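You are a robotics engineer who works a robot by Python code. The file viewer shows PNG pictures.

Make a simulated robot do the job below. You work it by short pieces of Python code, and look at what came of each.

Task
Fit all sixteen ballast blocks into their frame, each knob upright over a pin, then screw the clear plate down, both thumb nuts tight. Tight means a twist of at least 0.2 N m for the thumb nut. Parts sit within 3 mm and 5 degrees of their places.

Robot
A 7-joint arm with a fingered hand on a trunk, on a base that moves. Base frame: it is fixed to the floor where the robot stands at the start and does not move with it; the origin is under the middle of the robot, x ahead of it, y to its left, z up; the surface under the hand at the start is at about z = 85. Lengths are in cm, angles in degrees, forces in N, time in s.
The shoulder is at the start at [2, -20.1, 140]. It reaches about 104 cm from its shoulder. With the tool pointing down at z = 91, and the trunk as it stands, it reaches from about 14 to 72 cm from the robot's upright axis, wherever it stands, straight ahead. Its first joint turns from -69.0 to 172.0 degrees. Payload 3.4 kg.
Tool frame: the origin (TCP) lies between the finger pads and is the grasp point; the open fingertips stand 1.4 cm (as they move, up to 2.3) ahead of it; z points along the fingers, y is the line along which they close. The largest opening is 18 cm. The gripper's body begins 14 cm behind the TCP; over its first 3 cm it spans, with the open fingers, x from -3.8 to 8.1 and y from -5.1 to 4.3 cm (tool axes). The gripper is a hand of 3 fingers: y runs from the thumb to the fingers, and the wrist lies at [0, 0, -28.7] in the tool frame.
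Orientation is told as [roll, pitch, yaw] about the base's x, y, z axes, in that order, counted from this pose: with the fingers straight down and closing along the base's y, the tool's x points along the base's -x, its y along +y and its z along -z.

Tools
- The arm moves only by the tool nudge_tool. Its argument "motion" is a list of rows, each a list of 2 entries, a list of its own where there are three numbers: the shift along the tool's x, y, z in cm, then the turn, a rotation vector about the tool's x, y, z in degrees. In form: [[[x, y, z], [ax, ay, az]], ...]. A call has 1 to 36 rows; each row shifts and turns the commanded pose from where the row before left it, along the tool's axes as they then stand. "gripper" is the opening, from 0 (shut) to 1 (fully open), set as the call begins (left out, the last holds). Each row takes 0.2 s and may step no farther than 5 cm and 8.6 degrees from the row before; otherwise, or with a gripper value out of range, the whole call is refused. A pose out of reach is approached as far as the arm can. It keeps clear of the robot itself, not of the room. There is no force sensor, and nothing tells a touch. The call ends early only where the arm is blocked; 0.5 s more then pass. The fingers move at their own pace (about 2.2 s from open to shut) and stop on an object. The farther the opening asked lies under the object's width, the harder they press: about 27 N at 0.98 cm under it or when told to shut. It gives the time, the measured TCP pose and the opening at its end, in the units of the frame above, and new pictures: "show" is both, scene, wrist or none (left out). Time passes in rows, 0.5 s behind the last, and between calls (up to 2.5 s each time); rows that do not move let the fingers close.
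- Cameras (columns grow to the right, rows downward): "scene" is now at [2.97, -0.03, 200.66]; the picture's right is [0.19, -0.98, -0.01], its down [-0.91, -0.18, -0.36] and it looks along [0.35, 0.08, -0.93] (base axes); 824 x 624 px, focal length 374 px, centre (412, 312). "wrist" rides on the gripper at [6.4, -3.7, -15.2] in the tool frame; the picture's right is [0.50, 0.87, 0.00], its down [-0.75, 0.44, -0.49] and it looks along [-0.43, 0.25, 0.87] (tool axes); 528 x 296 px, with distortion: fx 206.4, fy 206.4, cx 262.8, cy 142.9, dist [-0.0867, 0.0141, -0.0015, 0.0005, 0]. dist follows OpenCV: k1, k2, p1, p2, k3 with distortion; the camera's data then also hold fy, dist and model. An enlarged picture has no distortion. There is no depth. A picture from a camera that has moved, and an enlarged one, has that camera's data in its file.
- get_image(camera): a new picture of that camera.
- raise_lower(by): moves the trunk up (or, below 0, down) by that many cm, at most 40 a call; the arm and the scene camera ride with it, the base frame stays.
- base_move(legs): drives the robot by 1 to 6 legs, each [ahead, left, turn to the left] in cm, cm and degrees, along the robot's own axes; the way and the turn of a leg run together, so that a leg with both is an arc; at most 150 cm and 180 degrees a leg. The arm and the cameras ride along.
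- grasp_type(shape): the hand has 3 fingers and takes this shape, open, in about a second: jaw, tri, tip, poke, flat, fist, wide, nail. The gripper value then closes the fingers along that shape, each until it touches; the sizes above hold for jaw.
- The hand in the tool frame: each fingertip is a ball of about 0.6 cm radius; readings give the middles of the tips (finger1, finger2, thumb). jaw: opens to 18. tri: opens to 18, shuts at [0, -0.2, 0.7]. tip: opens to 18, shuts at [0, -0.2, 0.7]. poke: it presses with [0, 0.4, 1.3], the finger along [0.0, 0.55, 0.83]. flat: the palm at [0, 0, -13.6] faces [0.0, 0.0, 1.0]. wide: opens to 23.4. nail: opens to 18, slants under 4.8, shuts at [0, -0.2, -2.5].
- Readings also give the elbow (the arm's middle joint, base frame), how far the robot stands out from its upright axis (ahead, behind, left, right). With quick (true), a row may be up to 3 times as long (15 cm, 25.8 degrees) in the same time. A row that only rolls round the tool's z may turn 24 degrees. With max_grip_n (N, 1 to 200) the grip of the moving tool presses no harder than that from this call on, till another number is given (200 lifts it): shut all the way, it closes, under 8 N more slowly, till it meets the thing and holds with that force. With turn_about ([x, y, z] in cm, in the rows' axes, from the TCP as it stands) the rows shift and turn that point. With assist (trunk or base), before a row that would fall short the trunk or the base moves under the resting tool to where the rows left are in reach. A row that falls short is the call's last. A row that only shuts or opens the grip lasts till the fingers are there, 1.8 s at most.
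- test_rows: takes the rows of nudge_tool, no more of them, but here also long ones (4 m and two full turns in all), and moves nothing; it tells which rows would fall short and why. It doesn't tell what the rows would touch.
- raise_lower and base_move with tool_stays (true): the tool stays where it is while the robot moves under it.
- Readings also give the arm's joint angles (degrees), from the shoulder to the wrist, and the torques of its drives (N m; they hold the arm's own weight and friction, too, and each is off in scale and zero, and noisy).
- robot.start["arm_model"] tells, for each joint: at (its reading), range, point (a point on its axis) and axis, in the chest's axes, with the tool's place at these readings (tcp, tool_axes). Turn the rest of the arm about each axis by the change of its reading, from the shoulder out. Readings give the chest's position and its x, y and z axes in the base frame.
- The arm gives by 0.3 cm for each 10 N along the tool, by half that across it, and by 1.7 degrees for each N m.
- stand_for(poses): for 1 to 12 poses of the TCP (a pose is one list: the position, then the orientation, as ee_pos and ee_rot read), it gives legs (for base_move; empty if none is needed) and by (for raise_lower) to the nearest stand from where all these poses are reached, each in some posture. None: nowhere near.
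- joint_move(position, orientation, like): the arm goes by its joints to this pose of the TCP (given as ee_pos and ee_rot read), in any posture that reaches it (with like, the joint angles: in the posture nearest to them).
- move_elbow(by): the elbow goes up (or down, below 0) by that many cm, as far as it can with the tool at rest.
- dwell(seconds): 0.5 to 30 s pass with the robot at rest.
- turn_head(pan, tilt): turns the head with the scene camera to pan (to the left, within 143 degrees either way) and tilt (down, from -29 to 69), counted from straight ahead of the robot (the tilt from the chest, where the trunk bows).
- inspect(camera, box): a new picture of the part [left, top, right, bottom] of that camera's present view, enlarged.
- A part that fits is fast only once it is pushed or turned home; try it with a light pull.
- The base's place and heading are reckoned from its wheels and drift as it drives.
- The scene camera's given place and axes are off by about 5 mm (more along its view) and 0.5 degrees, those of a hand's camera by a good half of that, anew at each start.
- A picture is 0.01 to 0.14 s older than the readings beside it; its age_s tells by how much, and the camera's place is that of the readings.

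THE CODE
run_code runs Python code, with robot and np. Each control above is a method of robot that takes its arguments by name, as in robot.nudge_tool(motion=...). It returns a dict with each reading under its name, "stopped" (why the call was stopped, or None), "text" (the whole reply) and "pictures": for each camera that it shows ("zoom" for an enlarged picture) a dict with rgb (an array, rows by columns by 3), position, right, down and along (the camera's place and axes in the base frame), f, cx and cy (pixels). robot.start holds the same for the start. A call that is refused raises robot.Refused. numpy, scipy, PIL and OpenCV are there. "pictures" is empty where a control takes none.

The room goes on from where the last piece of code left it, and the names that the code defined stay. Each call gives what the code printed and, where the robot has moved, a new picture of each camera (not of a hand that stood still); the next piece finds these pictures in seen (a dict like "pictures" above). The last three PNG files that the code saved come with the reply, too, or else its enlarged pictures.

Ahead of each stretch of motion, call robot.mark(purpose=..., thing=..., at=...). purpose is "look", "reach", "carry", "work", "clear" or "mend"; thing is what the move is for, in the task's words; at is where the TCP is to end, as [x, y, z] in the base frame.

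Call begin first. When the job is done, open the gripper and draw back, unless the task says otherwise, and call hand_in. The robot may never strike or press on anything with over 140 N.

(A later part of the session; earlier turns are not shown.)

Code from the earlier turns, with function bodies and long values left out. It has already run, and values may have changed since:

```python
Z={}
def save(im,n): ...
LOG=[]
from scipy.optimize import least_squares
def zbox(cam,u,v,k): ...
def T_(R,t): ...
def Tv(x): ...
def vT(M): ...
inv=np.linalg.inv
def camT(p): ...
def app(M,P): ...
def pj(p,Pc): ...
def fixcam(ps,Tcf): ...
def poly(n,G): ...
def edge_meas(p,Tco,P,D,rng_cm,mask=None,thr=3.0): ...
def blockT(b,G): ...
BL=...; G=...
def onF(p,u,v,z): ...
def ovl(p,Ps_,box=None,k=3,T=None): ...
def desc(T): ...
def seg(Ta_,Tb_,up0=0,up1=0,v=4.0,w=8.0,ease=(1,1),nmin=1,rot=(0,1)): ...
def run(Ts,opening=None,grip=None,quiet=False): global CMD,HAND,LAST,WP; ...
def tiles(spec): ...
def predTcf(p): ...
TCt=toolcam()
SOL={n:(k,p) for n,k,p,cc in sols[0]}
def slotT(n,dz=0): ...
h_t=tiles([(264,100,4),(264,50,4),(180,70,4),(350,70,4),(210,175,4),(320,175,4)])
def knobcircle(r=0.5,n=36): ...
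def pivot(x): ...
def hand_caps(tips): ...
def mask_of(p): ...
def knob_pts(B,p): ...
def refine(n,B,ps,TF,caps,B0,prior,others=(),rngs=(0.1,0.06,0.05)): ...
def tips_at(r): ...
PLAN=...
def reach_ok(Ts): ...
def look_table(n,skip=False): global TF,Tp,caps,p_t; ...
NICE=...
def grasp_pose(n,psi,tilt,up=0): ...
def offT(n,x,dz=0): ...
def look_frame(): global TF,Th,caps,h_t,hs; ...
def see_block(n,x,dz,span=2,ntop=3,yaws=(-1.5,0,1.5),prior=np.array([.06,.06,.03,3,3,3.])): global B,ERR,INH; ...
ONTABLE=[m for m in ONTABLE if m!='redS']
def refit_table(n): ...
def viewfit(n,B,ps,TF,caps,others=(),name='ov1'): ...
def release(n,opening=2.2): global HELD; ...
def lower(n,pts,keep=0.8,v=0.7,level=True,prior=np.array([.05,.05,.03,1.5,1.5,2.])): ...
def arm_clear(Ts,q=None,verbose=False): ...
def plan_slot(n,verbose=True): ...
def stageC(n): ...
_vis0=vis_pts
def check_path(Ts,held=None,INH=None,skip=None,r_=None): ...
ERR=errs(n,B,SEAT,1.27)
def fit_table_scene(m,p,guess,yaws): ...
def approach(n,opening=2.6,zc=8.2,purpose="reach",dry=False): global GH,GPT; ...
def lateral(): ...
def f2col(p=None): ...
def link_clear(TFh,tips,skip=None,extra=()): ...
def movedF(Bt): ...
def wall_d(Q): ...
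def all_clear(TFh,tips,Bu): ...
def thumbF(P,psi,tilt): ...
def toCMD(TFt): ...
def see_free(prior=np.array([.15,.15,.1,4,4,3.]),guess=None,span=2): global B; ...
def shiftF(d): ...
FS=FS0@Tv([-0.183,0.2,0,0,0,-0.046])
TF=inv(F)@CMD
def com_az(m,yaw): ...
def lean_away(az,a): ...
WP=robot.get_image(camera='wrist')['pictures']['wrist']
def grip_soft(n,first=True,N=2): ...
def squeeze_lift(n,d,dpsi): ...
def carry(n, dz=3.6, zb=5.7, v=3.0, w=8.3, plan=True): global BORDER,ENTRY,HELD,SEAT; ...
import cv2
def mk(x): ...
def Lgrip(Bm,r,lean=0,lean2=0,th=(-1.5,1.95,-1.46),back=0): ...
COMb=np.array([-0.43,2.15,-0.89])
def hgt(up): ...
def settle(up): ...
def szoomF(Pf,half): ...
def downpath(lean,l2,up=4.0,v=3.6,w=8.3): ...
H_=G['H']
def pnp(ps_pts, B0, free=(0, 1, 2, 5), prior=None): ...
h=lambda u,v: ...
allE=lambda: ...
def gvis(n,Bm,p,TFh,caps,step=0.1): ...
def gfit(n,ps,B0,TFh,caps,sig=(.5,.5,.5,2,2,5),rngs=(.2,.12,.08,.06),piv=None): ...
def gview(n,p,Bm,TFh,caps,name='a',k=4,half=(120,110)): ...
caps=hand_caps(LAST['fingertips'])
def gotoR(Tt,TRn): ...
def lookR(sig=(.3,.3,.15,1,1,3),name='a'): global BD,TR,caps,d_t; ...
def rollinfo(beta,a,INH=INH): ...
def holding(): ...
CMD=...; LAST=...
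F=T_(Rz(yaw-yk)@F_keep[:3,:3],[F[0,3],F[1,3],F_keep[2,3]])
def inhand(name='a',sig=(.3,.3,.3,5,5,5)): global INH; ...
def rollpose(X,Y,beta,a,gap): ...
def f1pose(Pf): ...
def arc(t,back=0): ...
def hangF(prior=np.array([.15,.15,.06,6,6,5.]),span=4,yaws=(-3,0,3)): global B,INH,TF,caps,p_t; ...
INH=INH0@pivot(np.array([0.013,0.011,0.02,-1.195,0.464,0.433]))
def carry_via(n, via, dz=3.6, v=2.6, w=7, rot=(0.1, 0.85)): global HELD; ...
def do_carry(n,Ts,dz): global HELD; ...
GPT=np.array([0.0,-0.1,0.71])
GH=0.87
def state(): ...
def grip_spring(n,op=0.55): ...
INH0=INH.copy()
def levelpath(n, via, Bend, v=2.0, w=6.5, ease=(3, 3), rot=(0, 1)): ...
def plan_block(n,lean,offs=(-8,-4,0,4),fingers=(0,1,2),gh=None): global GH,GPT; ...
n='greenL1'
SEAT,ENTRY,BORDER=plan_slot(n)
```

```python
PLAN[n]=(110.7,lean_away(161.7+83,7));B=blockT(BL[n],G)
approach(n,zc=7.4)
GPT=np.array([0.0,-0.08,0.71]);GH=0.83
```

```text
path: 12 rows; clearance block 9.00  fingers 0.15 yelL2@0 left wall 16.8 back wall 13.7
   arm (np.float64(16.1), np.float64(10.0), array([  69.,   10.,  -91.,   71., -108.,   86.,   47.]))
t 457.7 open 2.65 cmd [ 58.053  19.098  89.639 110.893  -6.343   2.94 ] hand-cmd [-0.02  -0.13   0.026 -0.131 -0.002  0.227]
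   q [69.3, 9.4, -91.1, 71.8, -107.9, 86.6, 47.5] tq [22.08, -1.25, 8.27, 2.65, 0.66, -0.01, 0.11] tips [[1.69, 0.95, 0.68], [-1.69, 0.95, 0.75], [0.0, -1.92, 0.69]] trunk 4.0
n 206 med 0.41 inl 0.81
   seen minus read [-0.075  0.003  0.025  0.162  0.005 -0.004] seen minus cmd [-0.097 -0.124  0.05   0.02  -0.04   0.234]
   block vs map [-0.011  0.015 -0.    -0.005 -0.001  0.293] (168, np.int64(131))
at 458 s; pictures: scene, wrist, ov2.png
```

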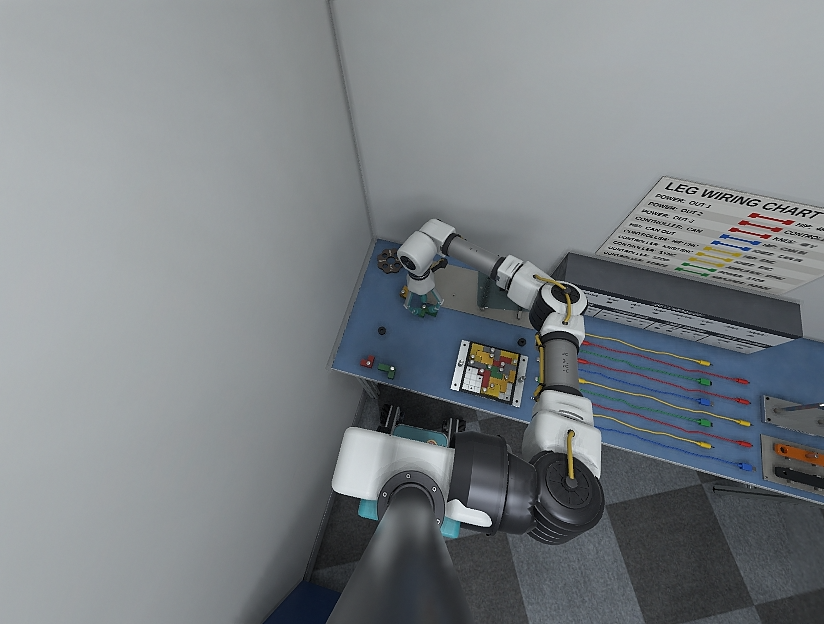

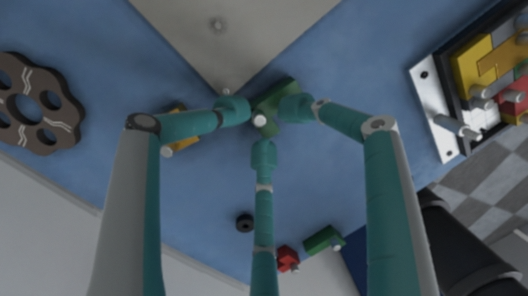

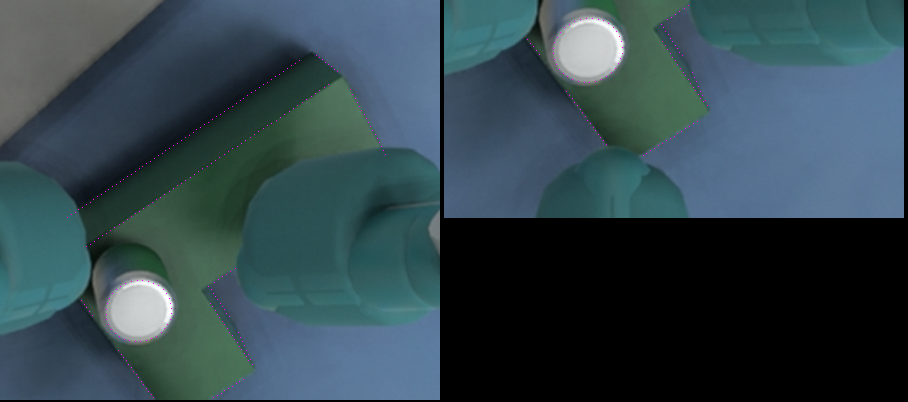

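```python
Z['s12']=szoomF([0,0,1],9);save(Z['s12']['rgb'],'b')
def centre2(n,tol=0.09,tries=2):
    for k in range(tries+1):
        want=grasp_pose(n,*PLAN[n],0);kp=app(inv(TF),[*BL[n][:2],G['zt']+GH]);print('   knob in tool',kp)
        if (np.abs(kp-GPT)[:2].max()<tol and abs(kp[2]-GPT[2])<0.09) or k==tries: return
        if k==0: e=desc(TF)-desc(inv(F)@CMD);want[:3,3]+=0.2*e[:3];tg=CMD@inv(TF)@want
        else: tg=CMD@T_(np.eye(3),0.8*(kp-GPT))
        run(seg(CMD,tg,v=0.6,nmin=2 if k==0 else 1,ease=(0,0)),quiet=True);look_table(n);refit_table(n)
centre2(n)
k=grip_spring(n,0.6)
```

```text
knob in tool [-0.176 -0.391  1.852]
n 190 med 0.28 inl 0.81
   seen minus read [-0.04  -0.05  -0.078  0.107  0.013 -0.004] seen minus cmd [-0.032 -0.055  0.029 -0.064  0.145  0.159]
   block vs map [ 0.001 -0.002  0.    -0.002 -0.     0.   ] (143, np.int64(123))
   knob in tool [ 0.028 -0.015  0.708]
t 459.9 asked 0.6 open 1.49 [[0.68, 0.52, 0.65], [-0.73, 0.36, 0.62], [-0.04, -0.99, 0.48]]
n 21 med 0.21 inl 0.95
   seen minus read [-0.07   0.017  0.004  0.025  0.    -0.003] seen minus cmd [-0.047  0.138 -0.089 -0.141  0.197  0.031]
   wide fit 104 85
   moved by grip [ 0.03   0.111 -0.027  2.098 -1.353 -1.868] grip point in tool [0.153 0.001 0.628] cage 145.59
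   cage0 [120. 106. 134.] finger radii [0.86 0.81 0.99] sideways [-0.11 -0.05  0.04] 264.0 tips over top [0.93 0.79 0.84]
at 460 s; pictures: scene, wrist, b.png, ov2.png, ov1.png
```

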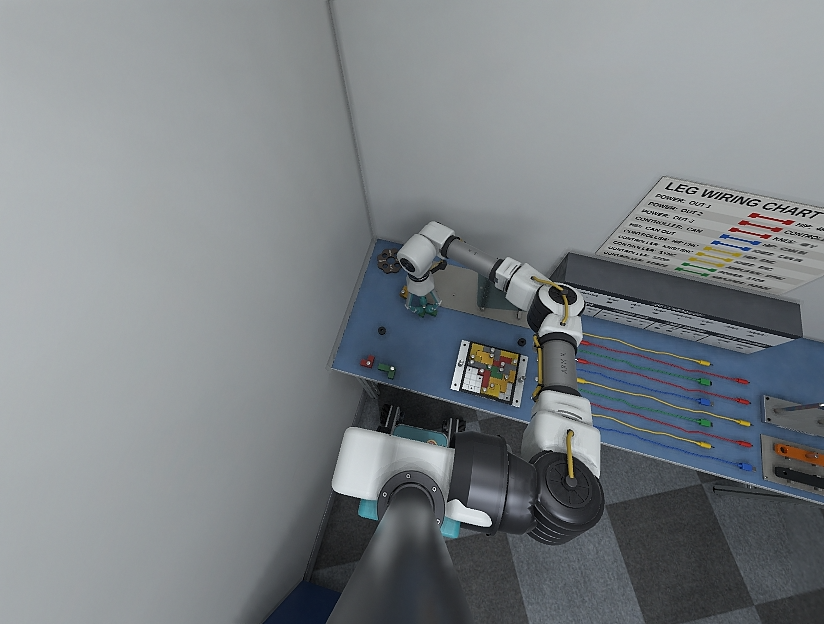

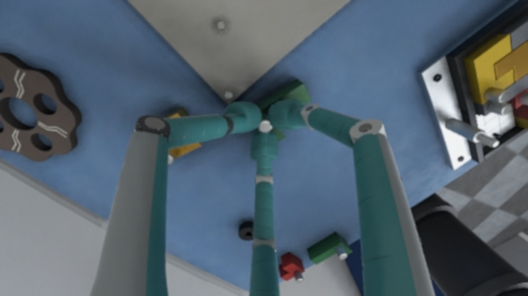

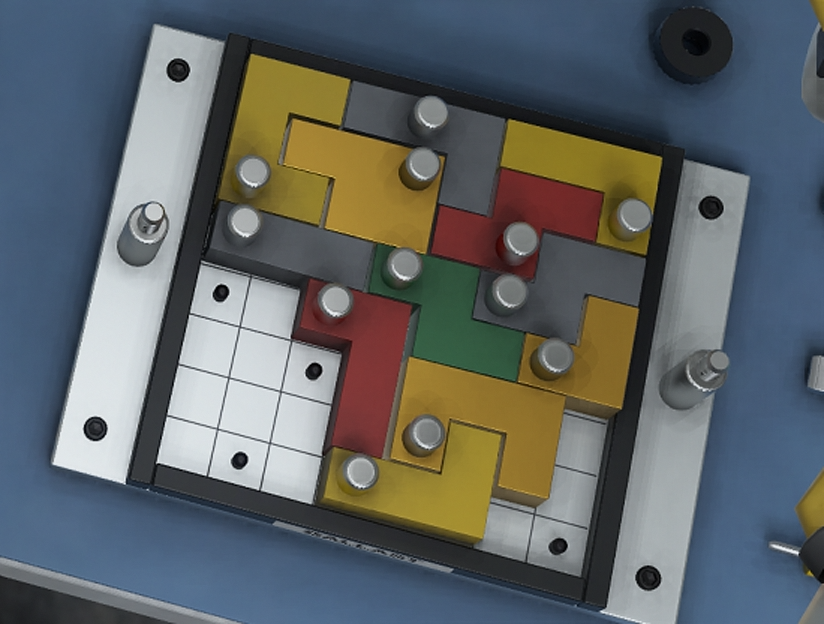

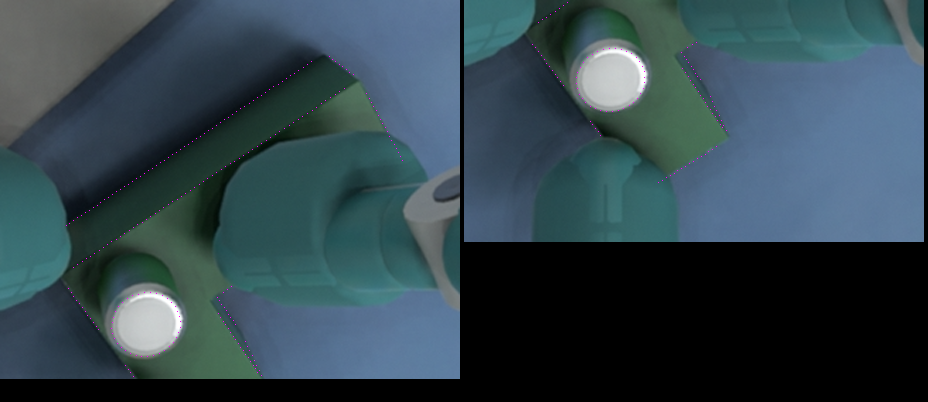

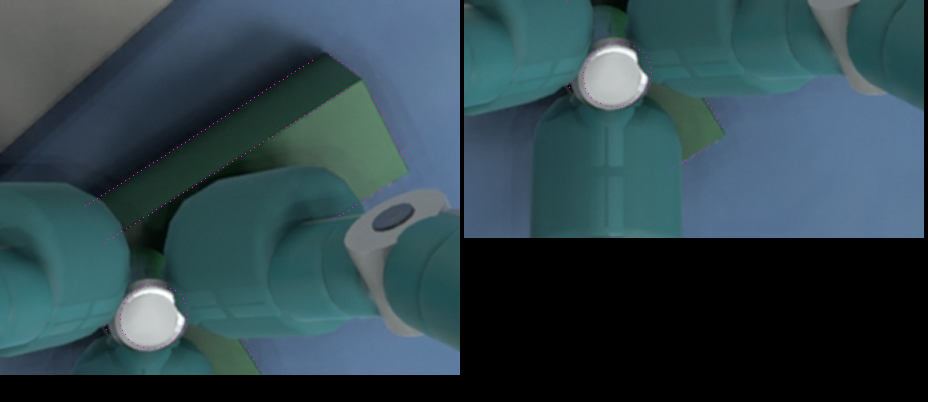

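```python
def flatfit(n):
    global B,INH
    B0=blockT(BL[n],G);out=[]
    for dx,dy in [(0,0),(.08,0),(-.08,0),(0,.08),(0,-.08)]:
        for yw in (-1.5,0,1.5): out.append(refine(n,B0@Tv([dx,dy,0,0,0,yw]),p_t[:2],TF,caps,B0,np.array([.15,.15,.03,.3,.3,3.]),rngs=(.1,.06,.05)))
    o=max(out,key=lambda o:o[2]);B=o[0];INH=inv(TF)@B;print('   moved by grip',vT(inv(B0)@B),o[1:3],'grip point',app(INH,[0,0,GH]));viewfit(n,B,p_t[:2],TF,caps);return state()
k=flatfit(n)
```

```text
moved by grip [ 0.025  0.147 -0.005  0.289 -0.208 -1.101] (104, np.int64(75)) grip point [ 0.106 -0.035  0.598]
   cage0 [116. 112. 132.] finger radii [0.86 0.81 0.99] sideways [-0.11 -0.05  0.04] 263.8 tips over top [0.88 0.77 0.85]
at 460 s; pictures: ov1.png
```

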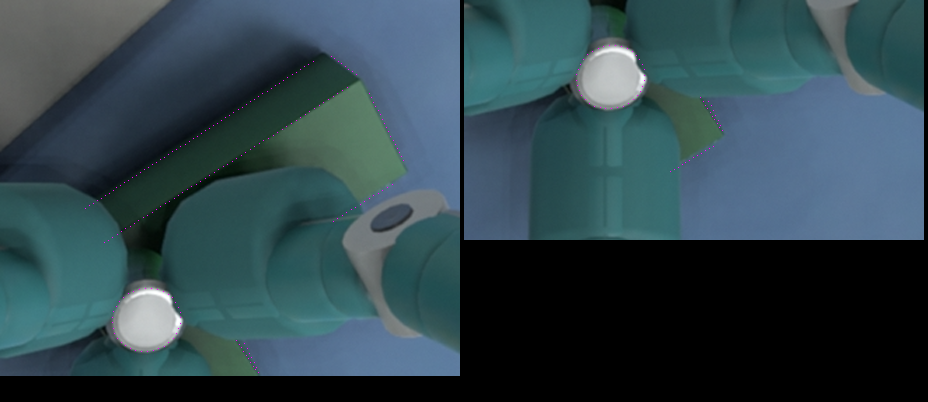

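```python
INH=T_(np.eye(3),0.09*np.array([-0.42,0.24,1]))@INH;INH0=INH.copy();HELD=True;TURN=None
EOFF=np.array([-0.06,-0.1,0.0])
Ts=levelpath(n,[(14.0,23.9,0.6),(9.5,18.3,3.4),(4.0,11.5,5.6),(-0.8,5.6,5.4)],T_(np.eye(3),-EOFF)@offT(n,ENTRY,3.7),v=2.3,w=7,ease=(4,4),rot=(0.03,0.85));c,w_=check_path(Ts,n,INH);print(arm_clear(Ts))
if c>0.25 and reach_ok(Ts): do_carry(n,Ts,3.7)
```

```text
path: 18 rows; clearance block 0.52 redL@17 fingers 2.64 redL@17 left wall 16.5 back wall 13.7
(np.float64(16.2), np.float64(10.2), array([  57.,   55.,  -83.,  123., -110.,   83.,  133.]))
t 464.1 open 0.6 cmd [40.717 -2.752 92.986 28.522  2.114  6.684] hand-cmd [ 0.047 -0.109 -0.085  0.24   0.041  0.132]
   q [57.6, 53.7, -83.4, 122.4, -109.8, 83.8, 133.7] tq [13.88, 5.16, 7.31, 3.68, 1.02, -0.04, 0.06] tips [[0.85, 0.37, 0.65], [-0.87, 0.47, 0.66], [-0.03, -0.91, 0.75]] trunk 4.0
   frame fit: grid 14 edges 236 med 0.21
   seen minus read [ 0.072  0.023  0.138 -0.05   0.121 -0.011] seen minus cmd [ 0.122 -0.085  0.053  0.178  0.167  0.166] scene [ 0.008  0.001 -0.     0.011  0.011  0.003]
     fit [-0.012 -0.037 -0.024  2.143  0.865 -0.768] 138 69 27
     fit [-0.06  -0.096 -0.003 -0.25   2.907 -0.166] 192 117 59
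     fit [-0.041 -0.077 -0.036 -1.181  3.375 -0.142] 184 114 57
     fit [-0.074  0.043  0.025 -6.542  1.809 -2.233] 171 93 16
     fit [-0.168  0.005 -0.004 -4.781  0.056 -1.322] 160 105 33
   foot err [0.064 0.227 0.054] rot [3.094 0.414 0.001] bottom z 3.7 3.9 gaps {'redL': 0.17, 'yelL2': 0.54} wall 0.03
   grip point [0.124 0.084 0.704] turn in hand [-0.25   2.907 -0.166] [ 0.1  -0.03  0.03] 264.0
at 464 s; pictures: scene, wrist, ov1.png
```

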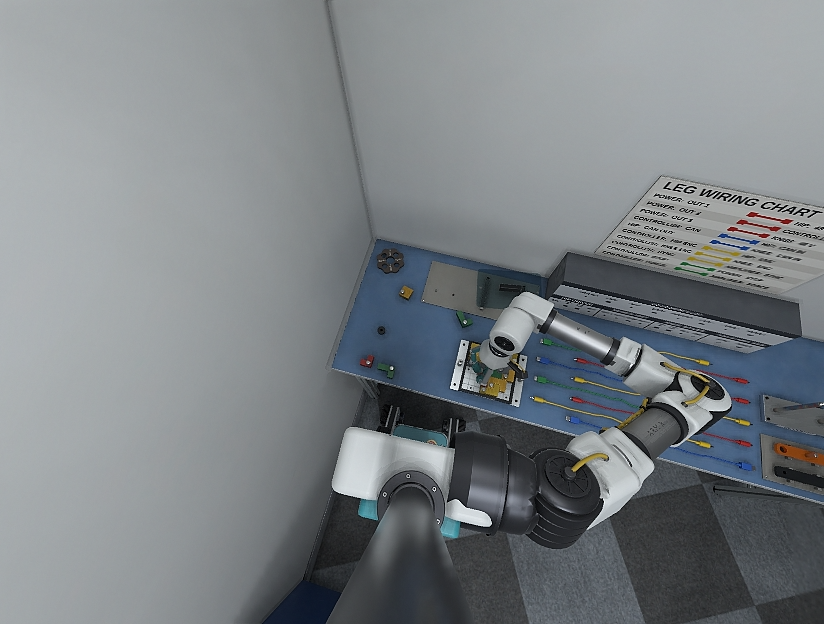

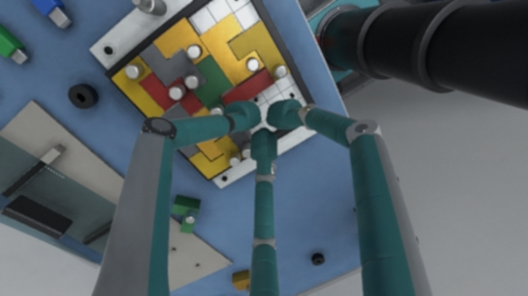

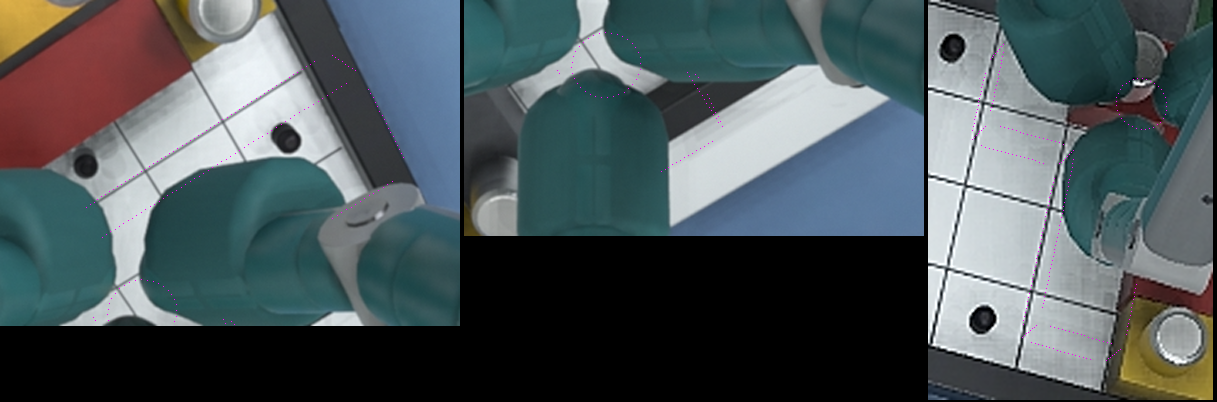

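```python
HELD=False
S=robot.get_image(camera='scene')['pictures']['scene'];S['Tcf']=inv(camT(S))@FS;g=onF(S,463,319,0.5);print(g)
zs=szoomF(g,12);save(zs['rgb'],'b')
zw=zbox('wrist',186,212,5);zw['Tcf']=inv(camT(zw))@camT(h_t[0])@h_t[0]['Tcf'];save(cv2.resize(zw['rgb'],None,fx=2,fy=2),'c')
print([(r['time_s'],r['opening'],r['fingertips']) for r in LOG[-14:]])
```

```text
[14.588 11.387  0.5  ]
[(440.8, 2.68, [[1.57, 1.05, 0.66], [-1.71, 1.03, 0.68], [-0.07, -2.0, 0.75]]), (441.7, 2.73, [[1.69, 1.0, 0.73], [-1.71, 1.03, 0.68], [-0.07, -2.0, 0.75]]), (443.2, 1.16, [[0.67, 0.39, 0.6], [-0.79, 0.55, 0.7], [0.03, -1.04, 0.59]]), (445.8, 1.17, [[0.67, 0.39, 0.6], [-0.79, 0.55, 0.7], [0.03, -1.04, 0.59]]), (449.0, 1.21, [[0.67, 0.39, 0.6], [-0.84, 0.34, 0.64], [0.03, -1.04, 0.59]]), (450.0, 1.25, [[0.67, 0.39, 0.6], [-0.84, 0.34, 0.64], [0.03, -1.04, 0.59]]), (451.0, 1.24, [[0.67, 0.39, 0.6], [-0.84, 0.34, 0.64], [-0.03, -1.08, 0.63]]), (452.2, 1.25, [[0.67, 0.39, 0.6], [-0.84, 0.34, 0.64], [-0.03, -1.08, 0.63]]), (453.3, 1.24, [[0.67, 0.39, 0.6], [-0.84, 0.34, 0.64], [-0.03, -1.08, 0.63]]), (454.7, 1.94, [[1.4, 0.81, 0.64], [-1.44, 0.71, 0.7], [-0.04, -1.58, 0.74]]), (457.7, 2.65, [[1.69, 0.95, 0.68], [-1.69, 0.95, 0.75], [0.0, -1.92, 0.69]]), (458.5, 2.65, [[1.69, 0.95, 0.68], [-1.69, 0.95, 0.75], [0.0, -1.92, 0.69]]), (459.9, 1.49, [[0.68, 0.52, 0.65], [-0.73, 0.36, 0.62], [-0.04, -0.99, 0.48]]), (464.1, 0.6, [[0.85, 0.37, 0.65], [-0.87, 0.47, 0.66], [-0.03, -0.91, 0.75]])]
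at 464 s; pictures: b.png, c.png
```

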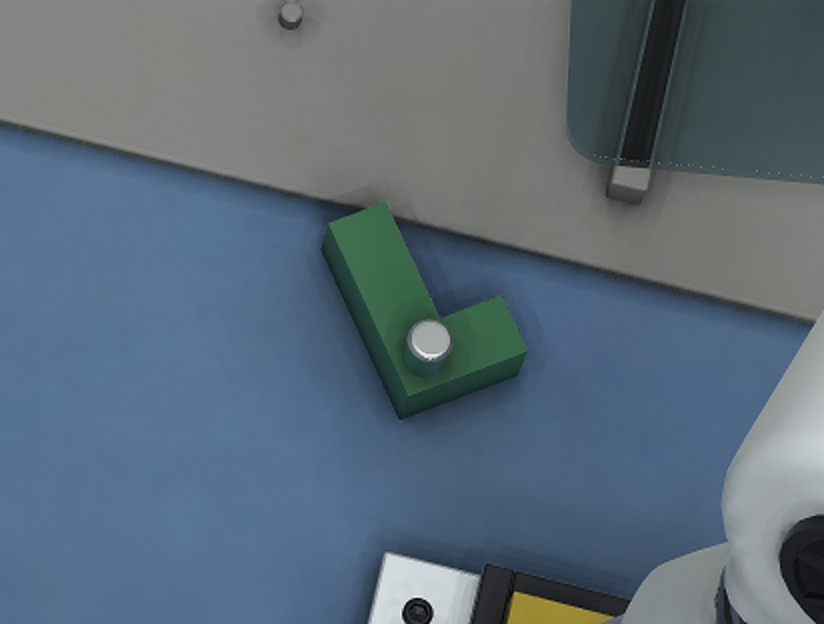

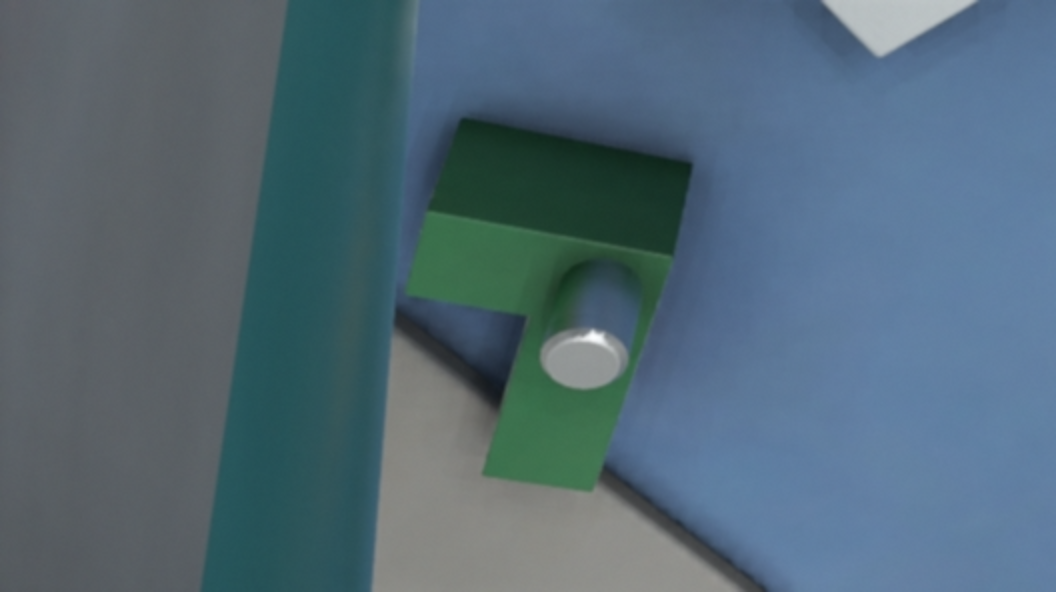

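```python
g=onF(zs,430,340,2.55);print(g)
BL[n],sc,Bq=fit_table_scene(n,zs,g[:2],(124,128,132));print(BL[n],sc);B=Bq;HELD=False
if n not in ONTABLE: ONTABLE.append(n)
look_frame()
plan_block(n,10,offs=(12,16,20),fingers=(2,),gh=0.88)
def held_ok(): return LAST['opening']>0.85
def do_carry(n,Ts,dz):
    global HELD
    if n in ONTABLE: ONTABLE.remove(n)
    robot.mark(purpose="carry",thing=NICE[n]+" ballast block",at=[float(x) for x in (F@slotT(n)@inv(INH))[:3,3]])
    run(Ts)
    if not held_ok(): print('EMPTY HAND');HELD=False;return False
    see_block(n,ENTRY,dz,span=4,ntop=4,yaws=(-3,0,3),prior=np.array([.08,.08,.04,4,4,4.]));print('   grip point',app(INH,[0,0,GH]),'turn in hand',vT(inv(INH0)@INH)[3:],lateral(),f2col());return True
print([(r['time_s'],r['opening'],np.linalg.norm(np.array(r['fingertips'])[:,:2],axis=1).mean().round(2),np.array(r['fingertips'])[:,2].round(1).tolist()) for r in LOG[:165] if 0.5<r['opening']<1.4][::3])
```

```text
[13.135 10.807  2.55 ]
[ 13.17   10.813 126.442] (63, np.int64(63))
   frame fit: grid 35 edges 259 med 0.16
   seen minus read [ 0.05   0.04   0.147 -0.077  0.023 -0.065] seen minus cmd [ 0.1   -0.067  0.062  0.151  0.068  0.112] scene [0.005 0.004 0.014 0.024 0.027 0.006]
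greenL1 com az at slot 161.7 1.42 turn 143.6 slot [-2.7  2.7] GH 0.88
th 12 pick 120.2 (np.float64(3.12), np.float64(-9.5)) place 263.7 held [(0.23, 0.17), (0.12, 0.61), (0.85, 1.53)] open [(0.26, 0.22), (0.05, 0.78), (0.92, 1.35)] walls (np.float64(35.1), np.float64(17.9))
th 16 pick 124.2 (np.float64(3.12), np.float64(-9.5)) place 267.7 held [(0.27, 0.26), (0.11, 0.53), (0.79, 1.43)] open [(0.31, 0.34), (0.04, 0.67), (0.85, 1.23)] walls (np.float64(35.1), np.float64(17.8))
th 20 pick 128.2 (np.float64(3.12), np.float64(-9.5)) place 271.7 held [(0.32, 0.35), (0.1, 0.44), (0.73, 1.34)] open [(0.37, 0.45), (0.02, 0.56), (0.77, 1.12)] walls (np.float64(35.1), np.float64(17.8))
[(12.3, 0.66, np.float64(0.93), [0.7, 0.7, 0.7]), (17.5, 0.78, np.float64(0.87), [0.7, 0.7, 0.6]), (26.8, 0.84, np.float64(0.91), [0.6, 0.7, 0.6]), (51.5, 0.89, np.float64(0.99), [0.8, 0.7, 0.7]), (53.7, 0.95, np.float64(0.92), [0.6, 0.7, 0.5]), (63.1, 0.95, np.float64(0.88), [0.6, 0.6, 0.6]), (78.9, 1.11, np.float64(1.14), [0.8, 0.8, 0.7]), (85.1, 1.04, np.float64(0.92), [0.7, 0.6, 0.6]), (88.0, 0.99, np.float64(0.93), [0.7, 0.6, 0.7]), (99.0, 1.2, np.float64(0.89), [0.7, 0.6, 0.5]), (105.7, 1.23, np.float64(0.82), [0.6, 0.6, 0.6]), (114.7, 1.21, np.float64(0.97), [0.7, 0.6, 0.6]), (123.0, 1.02, np.float64(1.04), [0.7, 0.6, 0.7]), (127.6, 0.98, np.float64(0.89), [0.7, 0.8, 0.5]), (136.7, 0.94, np.float64(1.1), [0.7, 0.8, 0.7]), (143.0, 1.15, np.float64(0.87), [0.6, 0.6, 0.6]), (147.9, 1.15, np.float64(1.09), [0.7, 0.7, 0.7]), (153.3, 0.82, np.float64(1.0), [0.8, 0.7, 0.8]), (156.4, 0.85, np.float64(0.9), [0.7, 0.7, 0.7]), (167.7, 0.98, np.float64(0.96), [0.8, 0.7, 0.7]), (174.9, 1.06, np.float64(0.93), [0.7, 0.7, 0.6]), (184.9, 0.83, np.float64(1.01), [0.7, 0.8, 0.6]), (187.5, 0.75, np.float64(0.88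), [0.6, 0.8, 0.7]), (194.3, 0.81, np.float64(0.87), [0.4, 0.7, 0.7]), (203.9, 0.95, np.float64(1.02), [0.6, 0.6, 0.7]), (210.1, 0.95, np.float64(0.88), [0.7, 0.5, 0.6]), (230.5, 1.02, np.float64(0.94), [0.8, 0.6, 0.5]), (241.9, 0.97, np.float64(0.91), [0.5, 0.7, 0.8]), (253.2, 1.11, np.float64(0.9), [0.6, 0.6, 0.5]), (259.1, 1.0, np.float64(0.91), [0.6, 0.6, 0.7]), (270.0, 0.94, np.float64(0.91), [0.8, 0.8, 0.6]), (290.9, 0.88, np.float64(0.94), [0.6, 0.7, 0.6])]
at 464 s; pictures: 2852_zoom.png, 2853_zoom.png, 2855_zoom.png
```

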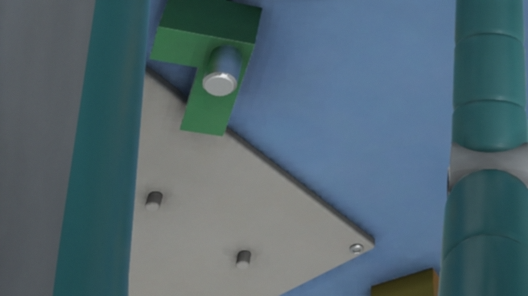

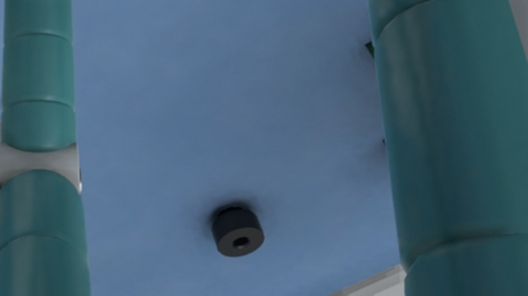

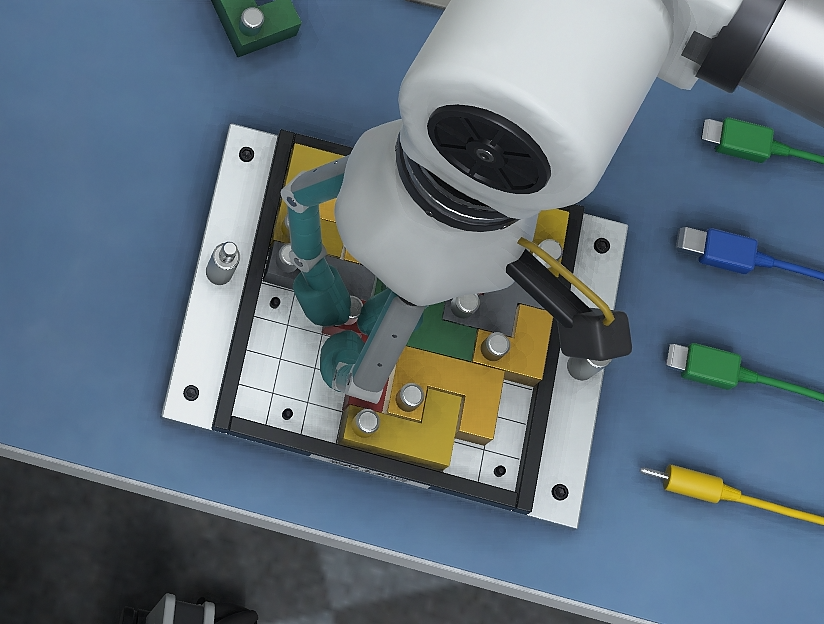

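```python
Z['nutL_c']=h_t[8];Z['frame_tiles1']=list(h_t)
PLAN[n]=(124.2,(3.12,-9.5))
approach(n,zc=7.2,purpose='mend')
GPT=np.array([0.0,-0.08,0.71]);GH=0.89
```

```text
path: 15 rows; clearance block 9.00  fingers 2.44 redL@1 left wall 34.8 back wall 18.1
   arm (np.float64(35.1), np.float64(17.9), array([  68.,   40.,  -94.,  105., -120.,   72.,   40.]))
t 467.7 open 2.58 cmd [ 56.244   4.94   89.614 124.396   3.149  -9.518] hand-cmd [ 0.062  0.094 -0.1    0.081  0.107 -0.093]
   q [68.5, 38.7, -94.1, 105.3, -120.0, 72.4, 41.2] tq [18.12, 2.13, 8.7, 2.48, 0.58, -0.22, 0.11] tips [[1.78, 0.96, 0.71], [-1.7, 0.99, 0.71], [0.01, -1.88, 0.7]] trunk 4.0
n 110 med 0.23 inl 0.66
   seen minus read [-0.136 -0.16   0.097 -0.078 -0.011 -0.009] seen minus cmd [-0.076 -0.063 -0.003 -0.012  0.05  -0.103]
   block vs map [-0.014  0.011  0.    -0.001  0.001  0.236] (108, np.int64(78))
at 468 s; pictures: scene, wrist, ov2.png
```

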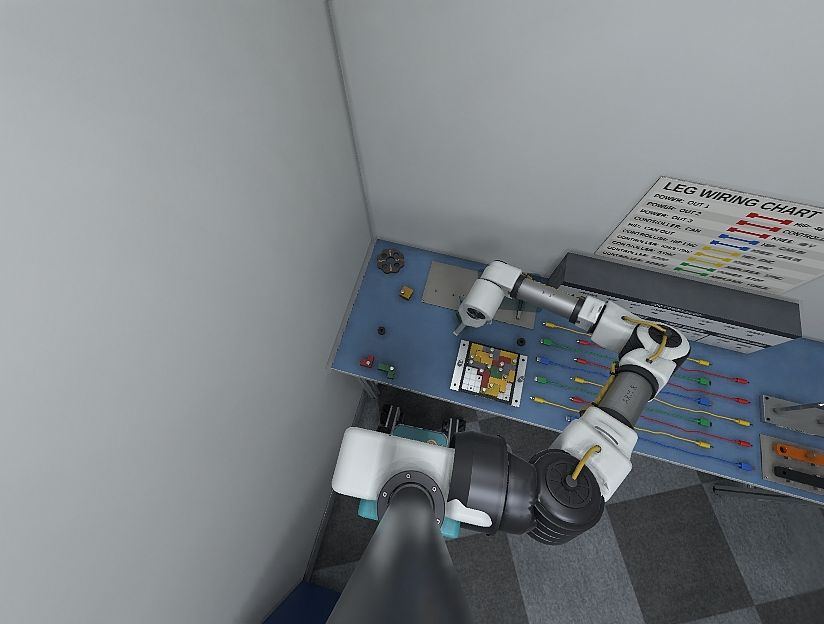

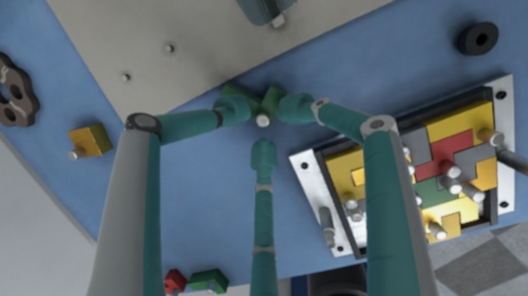

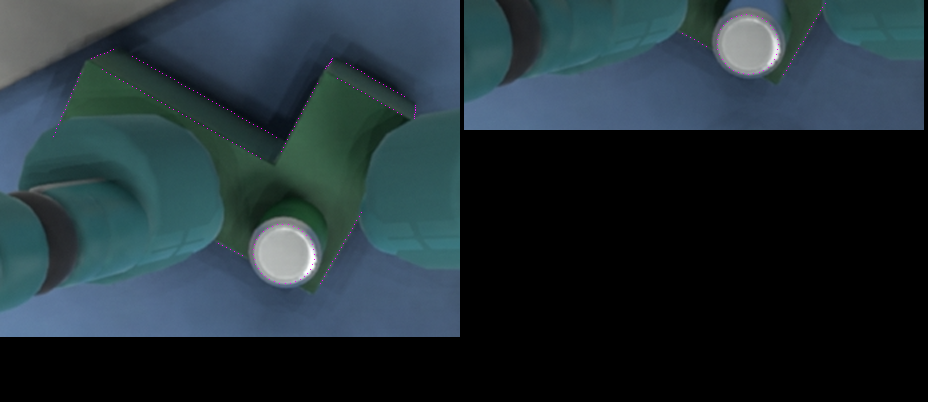

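```python
def look_both(n):
    global p_t,B
    B=blockT(BL[n],G);look_frame();p_t=h_t[:2]+h_t[2:];refit_table(n)
def centre3(n,look,tol=0.08,tries=2):
    for k in range(tries+1):
        want=grasp_pose(n,*PLAN[n],0);kp=app(inv(TF),[*BL[n][:2],G['zt']+GH]);print('   knob in tool',kp)
        if (np.abs(kp-GPT)[:2].max()<tol and abs(kp[2]-GPT[2])<0.09) or k==tries: return
        if k==0: e=desc(TF)-desc(inv(F)@CMD);want[:3,3]+=0.2*e[:3];tg=CMD@inv(TF)@want
        else: tg=CMD@T_(np.eye(3),0.8*(kp-GPT))
        run(seg(CMD,tg,v=0.6,nmin=2 if k==0 else 1,ease=(0,0)),quiet=True);look(n)
def retile():
    # same hand pose as before: new tiles, the last fitted camera pose
    global p_t,caps
    p_t=tiles([(264,100,4),(264,150,4)]);fixcam(p_t,inv(TF@inv(TCt)));caps=hand_caps(LAST['fingertips'])
def close_to(n,N,op=0.0):
    run([CMD],opening=op,grip=N,quiet=True);print('t',LAST['time_s'],N,'N: open',LAST['opening'],LAST['fingertips']);retile();return flatfit(n)
look_both(n);centre3(n,look_both)
robot.mark(purpose="reach",thing=NICE[n]+" ballast block",at=[float(x) for x in CMD[:3,3]])
k=close_to(n,2)
```

```text
frame fit: grid 8 edges 154 med 0.08
   seen minus read [-0.128 -0.132 -0.035  0.094 -0.424  0.608] seen minus cmd [-0.068 -0.036 -0.135  0.159 -0.363  0.514] scene [ 0.01  -0.002  0.006  0.098 -0.039  0.026]
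   block vs map [-0.029 -0.006 -0.     0.001  0.    -0.219] (112, np.int64(68))
   knob in tool [ 0.026 -0.082  1.654]
   frame fit: grid 7 edges 141 med 0.07
   seen minus read [-0.165  0.048 -0.187  0.045 -0.466  0.54 ] seen minus cmd [-0.027 -0.179 -0.169  0.283 -0.592  0.633] scene [ 0.009  0.005  0.02   0.116 -0.016  0.028]
   block vs map [ 0.005  0.02  -0.     0.003 -0.001  0.515] (91, np.int64(66))
   knob in tool [-0.142 -0.125  0.649]
   frame fit: grid 5 edges 144 med 0.09
   seen minus read [-0.143 -0.047 -0.25   0.082 -0.467  0.493] seen minus cmd [-0.04  -0.125 -0.159  0.248 -0.588  0.593] scene [ 0.     0.006  0.015  0.101 -0.026  0.023]
   block vs map [-0.003 -0.016 -0.     0.001 -0.001 -0.405] (94, np.int64(63))
   knob in tool [ 0.024 -0.083  0.71 ]
t 470.6 2 N: open 0.91 [[0.89, 0.47, 0.65], [-1.01, 0.54, 0.71], [0.0, -1.13, 0.72]]
   moved by grip [-0.033  0.025  0.014 -0.009  1.274 -0.437] (99, np.int64(75)) grip point [ 0.04  -0.061  0.693]
   cage0 [114. 120. 127.] finger radii [1.01 1.15 1.13] sideways [ 0.04 -0.04 -0.  ] 263.0 tips over top [0.87 0.75 1.04]
at 471 s; pictures: scene, wrist, ov2.png, ov1.png
```

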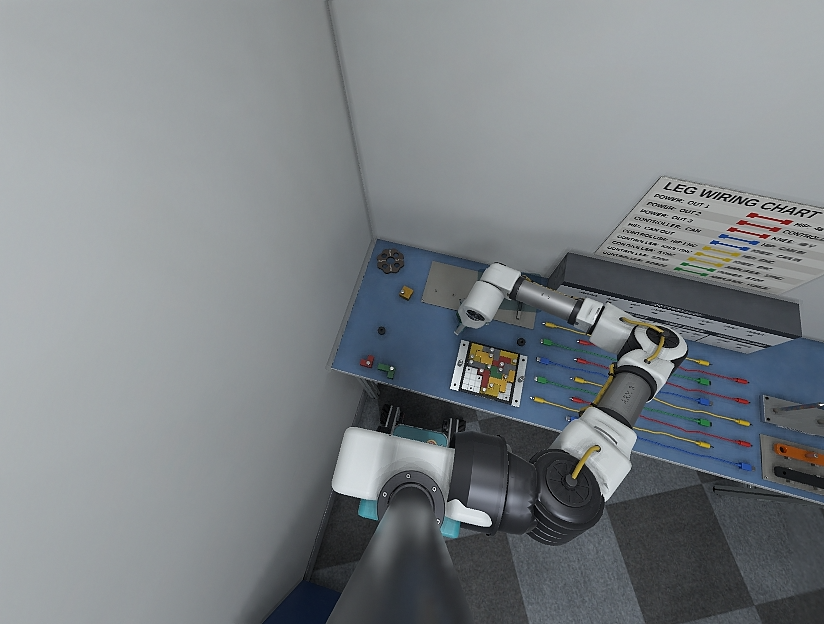

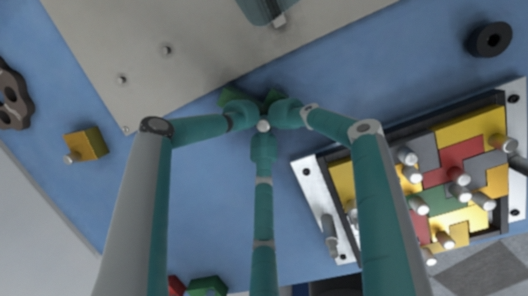

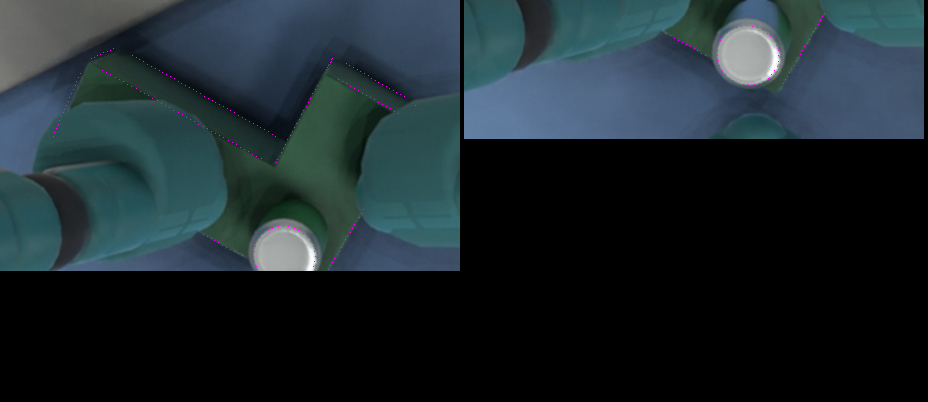

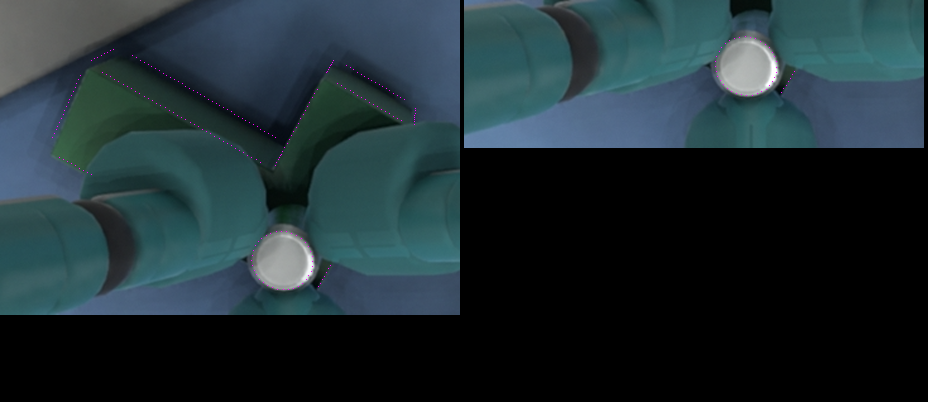

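```python
def topfit(n,B0,ps,sig=(.2,.2,.3,.3,.3,3),rngs=(.12,.08,.05)):
    Bm=B0.copy();sig=np.array(sig,float)
    for rg in rngs:
        MM=[]
        for p in ps:
            P,D,K=_vis0(n,Bm,p,TF,(),0.08,caps,(0,))
            if len(P)>2:
                idx,uv,nn=edge_meas(p,p['Tcf']@Bm,P,D,rg,mask_of(p),thr=2.0)
                if len(idx)>2: MM.append((p,P[idx],uv,nn))
            P,D=knob_pts(Bm,p);idx,uv,nn=edge_meas(p,p['Tcf']@Bm,P,D,rg,None,thr=4.0)
            if len(idx)>2: MM.append((p,P[idx],uv,nn))
        def res(x):
            BB=Bm@pivot(x);o=[((pj(p,app(p['Tcf']@BB,P))-uv)*nn).sum(1) for p,P,uv,nn in MM]
            e=vT(T_(np.eye(3),[0,0,-GH])@inv(B0)@BB@T_(np.eye(3),[0,0,GH]));o.append(np.repeat(e/sig/6,36));return np.concatenate(o)
        s=least_squares(res,np.zeros(6),loss='cauchy',f_scale=0.5);Bm=Bm@pivot(s.x)
    nd=sum(len(m[1]) for m in MM);return Bm,nd,(abs(s.fun[:nd])<0.7).sum(),np.sqrt(np.diag(np.linalg.inv(s.jac.T@s.jac)))
B0=blockT(BL[n],G);ray_=app(B0,[0,0,0])-inv(p_t[0]['Tcf'])[:3,3];ray_/=np.linalg.norm(ray_)
outs=[]
for dd in (-0.2,0,0.2,0.4):
    o=topfit(n,T_(np.eye(3),dd*ray_)@B0,p_t[:2]);outs.append(o);print(dd,app(inv(TF)@o[0],[0,0,GH]),o[1:3],o[3].round(2))
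o=max(outs,key=lambda o:o[2]);P,D,K=_vis0(n,o[0],p_t[0],TF,(),0.04,caps,(0,1,2))
pe=dict(p_t[0]);pe['rgb']=np.clip(p_t[0]['rgb'].astype(float)*1.9,0,255).astype(np.uint8)
save(ovl(pe,[app(o[0],P),app(o[0],knobcircle()[0])],(20,20,460,296),2),'a')
T0=predTcf(WP);print('read-based',app(inv(inv(T0)@TCt),[*BL[n][:2],G['zt']+GH]))
```

```text
-0.2 [ 0.14  -0.127  0.439] (89, np.int64(81)) [0.01 0.   0.03 0.24 0.28 0.15]
0 [-0.049 -0.014  0.881] (98, np.int64(80)) [0.01 0.01 0.03 0.23 0.31 0.15]
0.2 [-0.201  0.002  1.198] (92, np.int64(70)) [0.02 0.   0.05 0.28 0.28 0.18]
0.4 [-0.204  0.003  1.203] (92, np.int64(70)) [0.02 0.   0.05 0.28 0.28 0.18]
read-based [-0.032  0.134  0.925]
at 471 s; pictures: a.png
```

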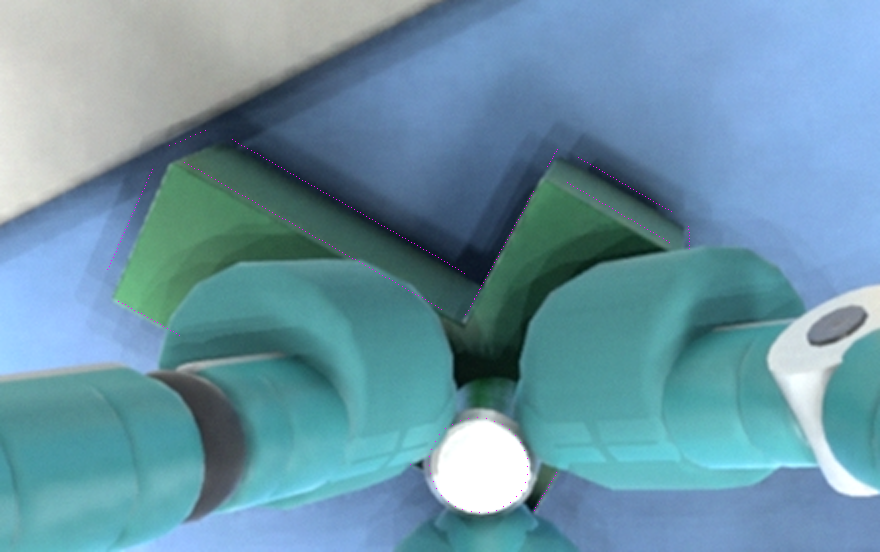

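```python
V=poly(n,G);print(V);uv=pj(p_t[0],app(p_t[0]['Tcf']@B0,np.c_[V,V[:,0]*0]));print(((uv-20+.5)*2-.5).round())
hh=lambda u,v:((u+.5)/2-.5+20,(v+.5)/2-.5+20)
def nearest(u,v,z):
    uv=pj(p_t[0],app(p_t[0]['Tcf']@B0,np.c_[V,V[:,0]*0+z]));k=np.argmin(np.linalg.norm(uv-hh(u,v),axis=1));return ((*V[k],z),hh(u,v))
L=[nearest(170,165,0),nearest(113,299,0),nearest(465,325,0),nearest(542,181,0),nearest(225,145,-H_),nearest(556,157,-H_),nearest(686,231,-H_),((0,0,1.4),hh(480,465))]
COMb_=COMb.copy();COMb=np.array([0,0,GH])
for fr,pr in (((0,1,2,5),None),((0,1,2,3,4,5),(1,1,1,.7,.7,5))):
    Bp,s=pnp([(p_t[0],L)],B0,free=fr,prior=pr);print(s.x.round(2),s.fun.round(1),app(inv(TF)@Bp,[0,0,GH]))
```

```text
[[-2.652 -0.852]
 [-0.852 -0.852]
 [-0.852 -4.452]
 [ 0.852 -4.452]
 [ 0.852  0.852]
 [-2.652  0.852]]
[[540. 174.]
 [460. 323.]
 [163. 157.]
 [103. 295.]
 [522. 526.]
 [682. 255.]]
[-0.11  0.04 -0.32  0.04] [ 1.7 -0.3  0.4  0.7 -0.4  0.9  0.5  0.  -1.8 -1.3  0.5 -0.  -1.5 -1.   0.4  0.8] [-0.09   0.038  1.011]
[-0.09  0.03 -0.25 -0.23  0.76  0.24] [ 1.4 -0.4  0.2  0.8 -0.6  0.8  0.2 -0.6 -1.3 -0.5  1.   0.3 -0.8 -0.7 -0.3  0.4 -0.1  0.  -0.3 -0.3  1.1  0. ] [-0.065  0.012  0.946]
at 471 s; pictures: none, as the robot has not moved
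```

```python
Bp=T_(np.eye(3),[-0.10,0.035,-0.27])@B0;kp=app(inv(TF)@Bp,[0,0,GH]);print(kp)
sh=T_(np.eye(3),[0,0,0.27]);TF=sh@TF;BL[n][:2]=Bp[:2,3]
def readTF(): return inv(predTcf(WP))@TCt
E_rd=TF@inv(readTF())
GPT=np.array([0.0,-0.06,0.71]);tg=CMD@T_(np.eye(3),kp-GPT)
run([CMD,tg],opening=1.9,quiet=True)
run([CMD],opening=0,grip=2,quiet=True);print('t',LAST['time_s'],'open',LAST['opening'],LAST['fingertips'])
TF=E_rd@readTF();retile();print('by reading',app(inv(TF),[*BL[n][:2],G['zt']+GH]))
def bright(p,k=1.9): pe=dict(p);pe['rgb']=np.clip(p['rgb'].astype(float)*k,0,255).astype(np.uint8);return pe
B0=blockT(BL[n],G);P,D,K=_vis0(n,B0,p_t[0],TF,(),0.04,caps,(0,1,2));save(ovl(bright(p_t[0]),[app(B0,P),app(B0,knobcircle()[0])],(20,20,460,296),2),'a')
```

```text
[-0.074  0.023  0.962]
t 472.8 open 1.05 [[1.08, 0.65, 0.73], [-1.1, 0.62, 0.79], [0.01, -1.21, 0.8]]
by reading [ 0.131 -0.196  0.644]
at 473 s; pictures: scene, wrist, a.png
```

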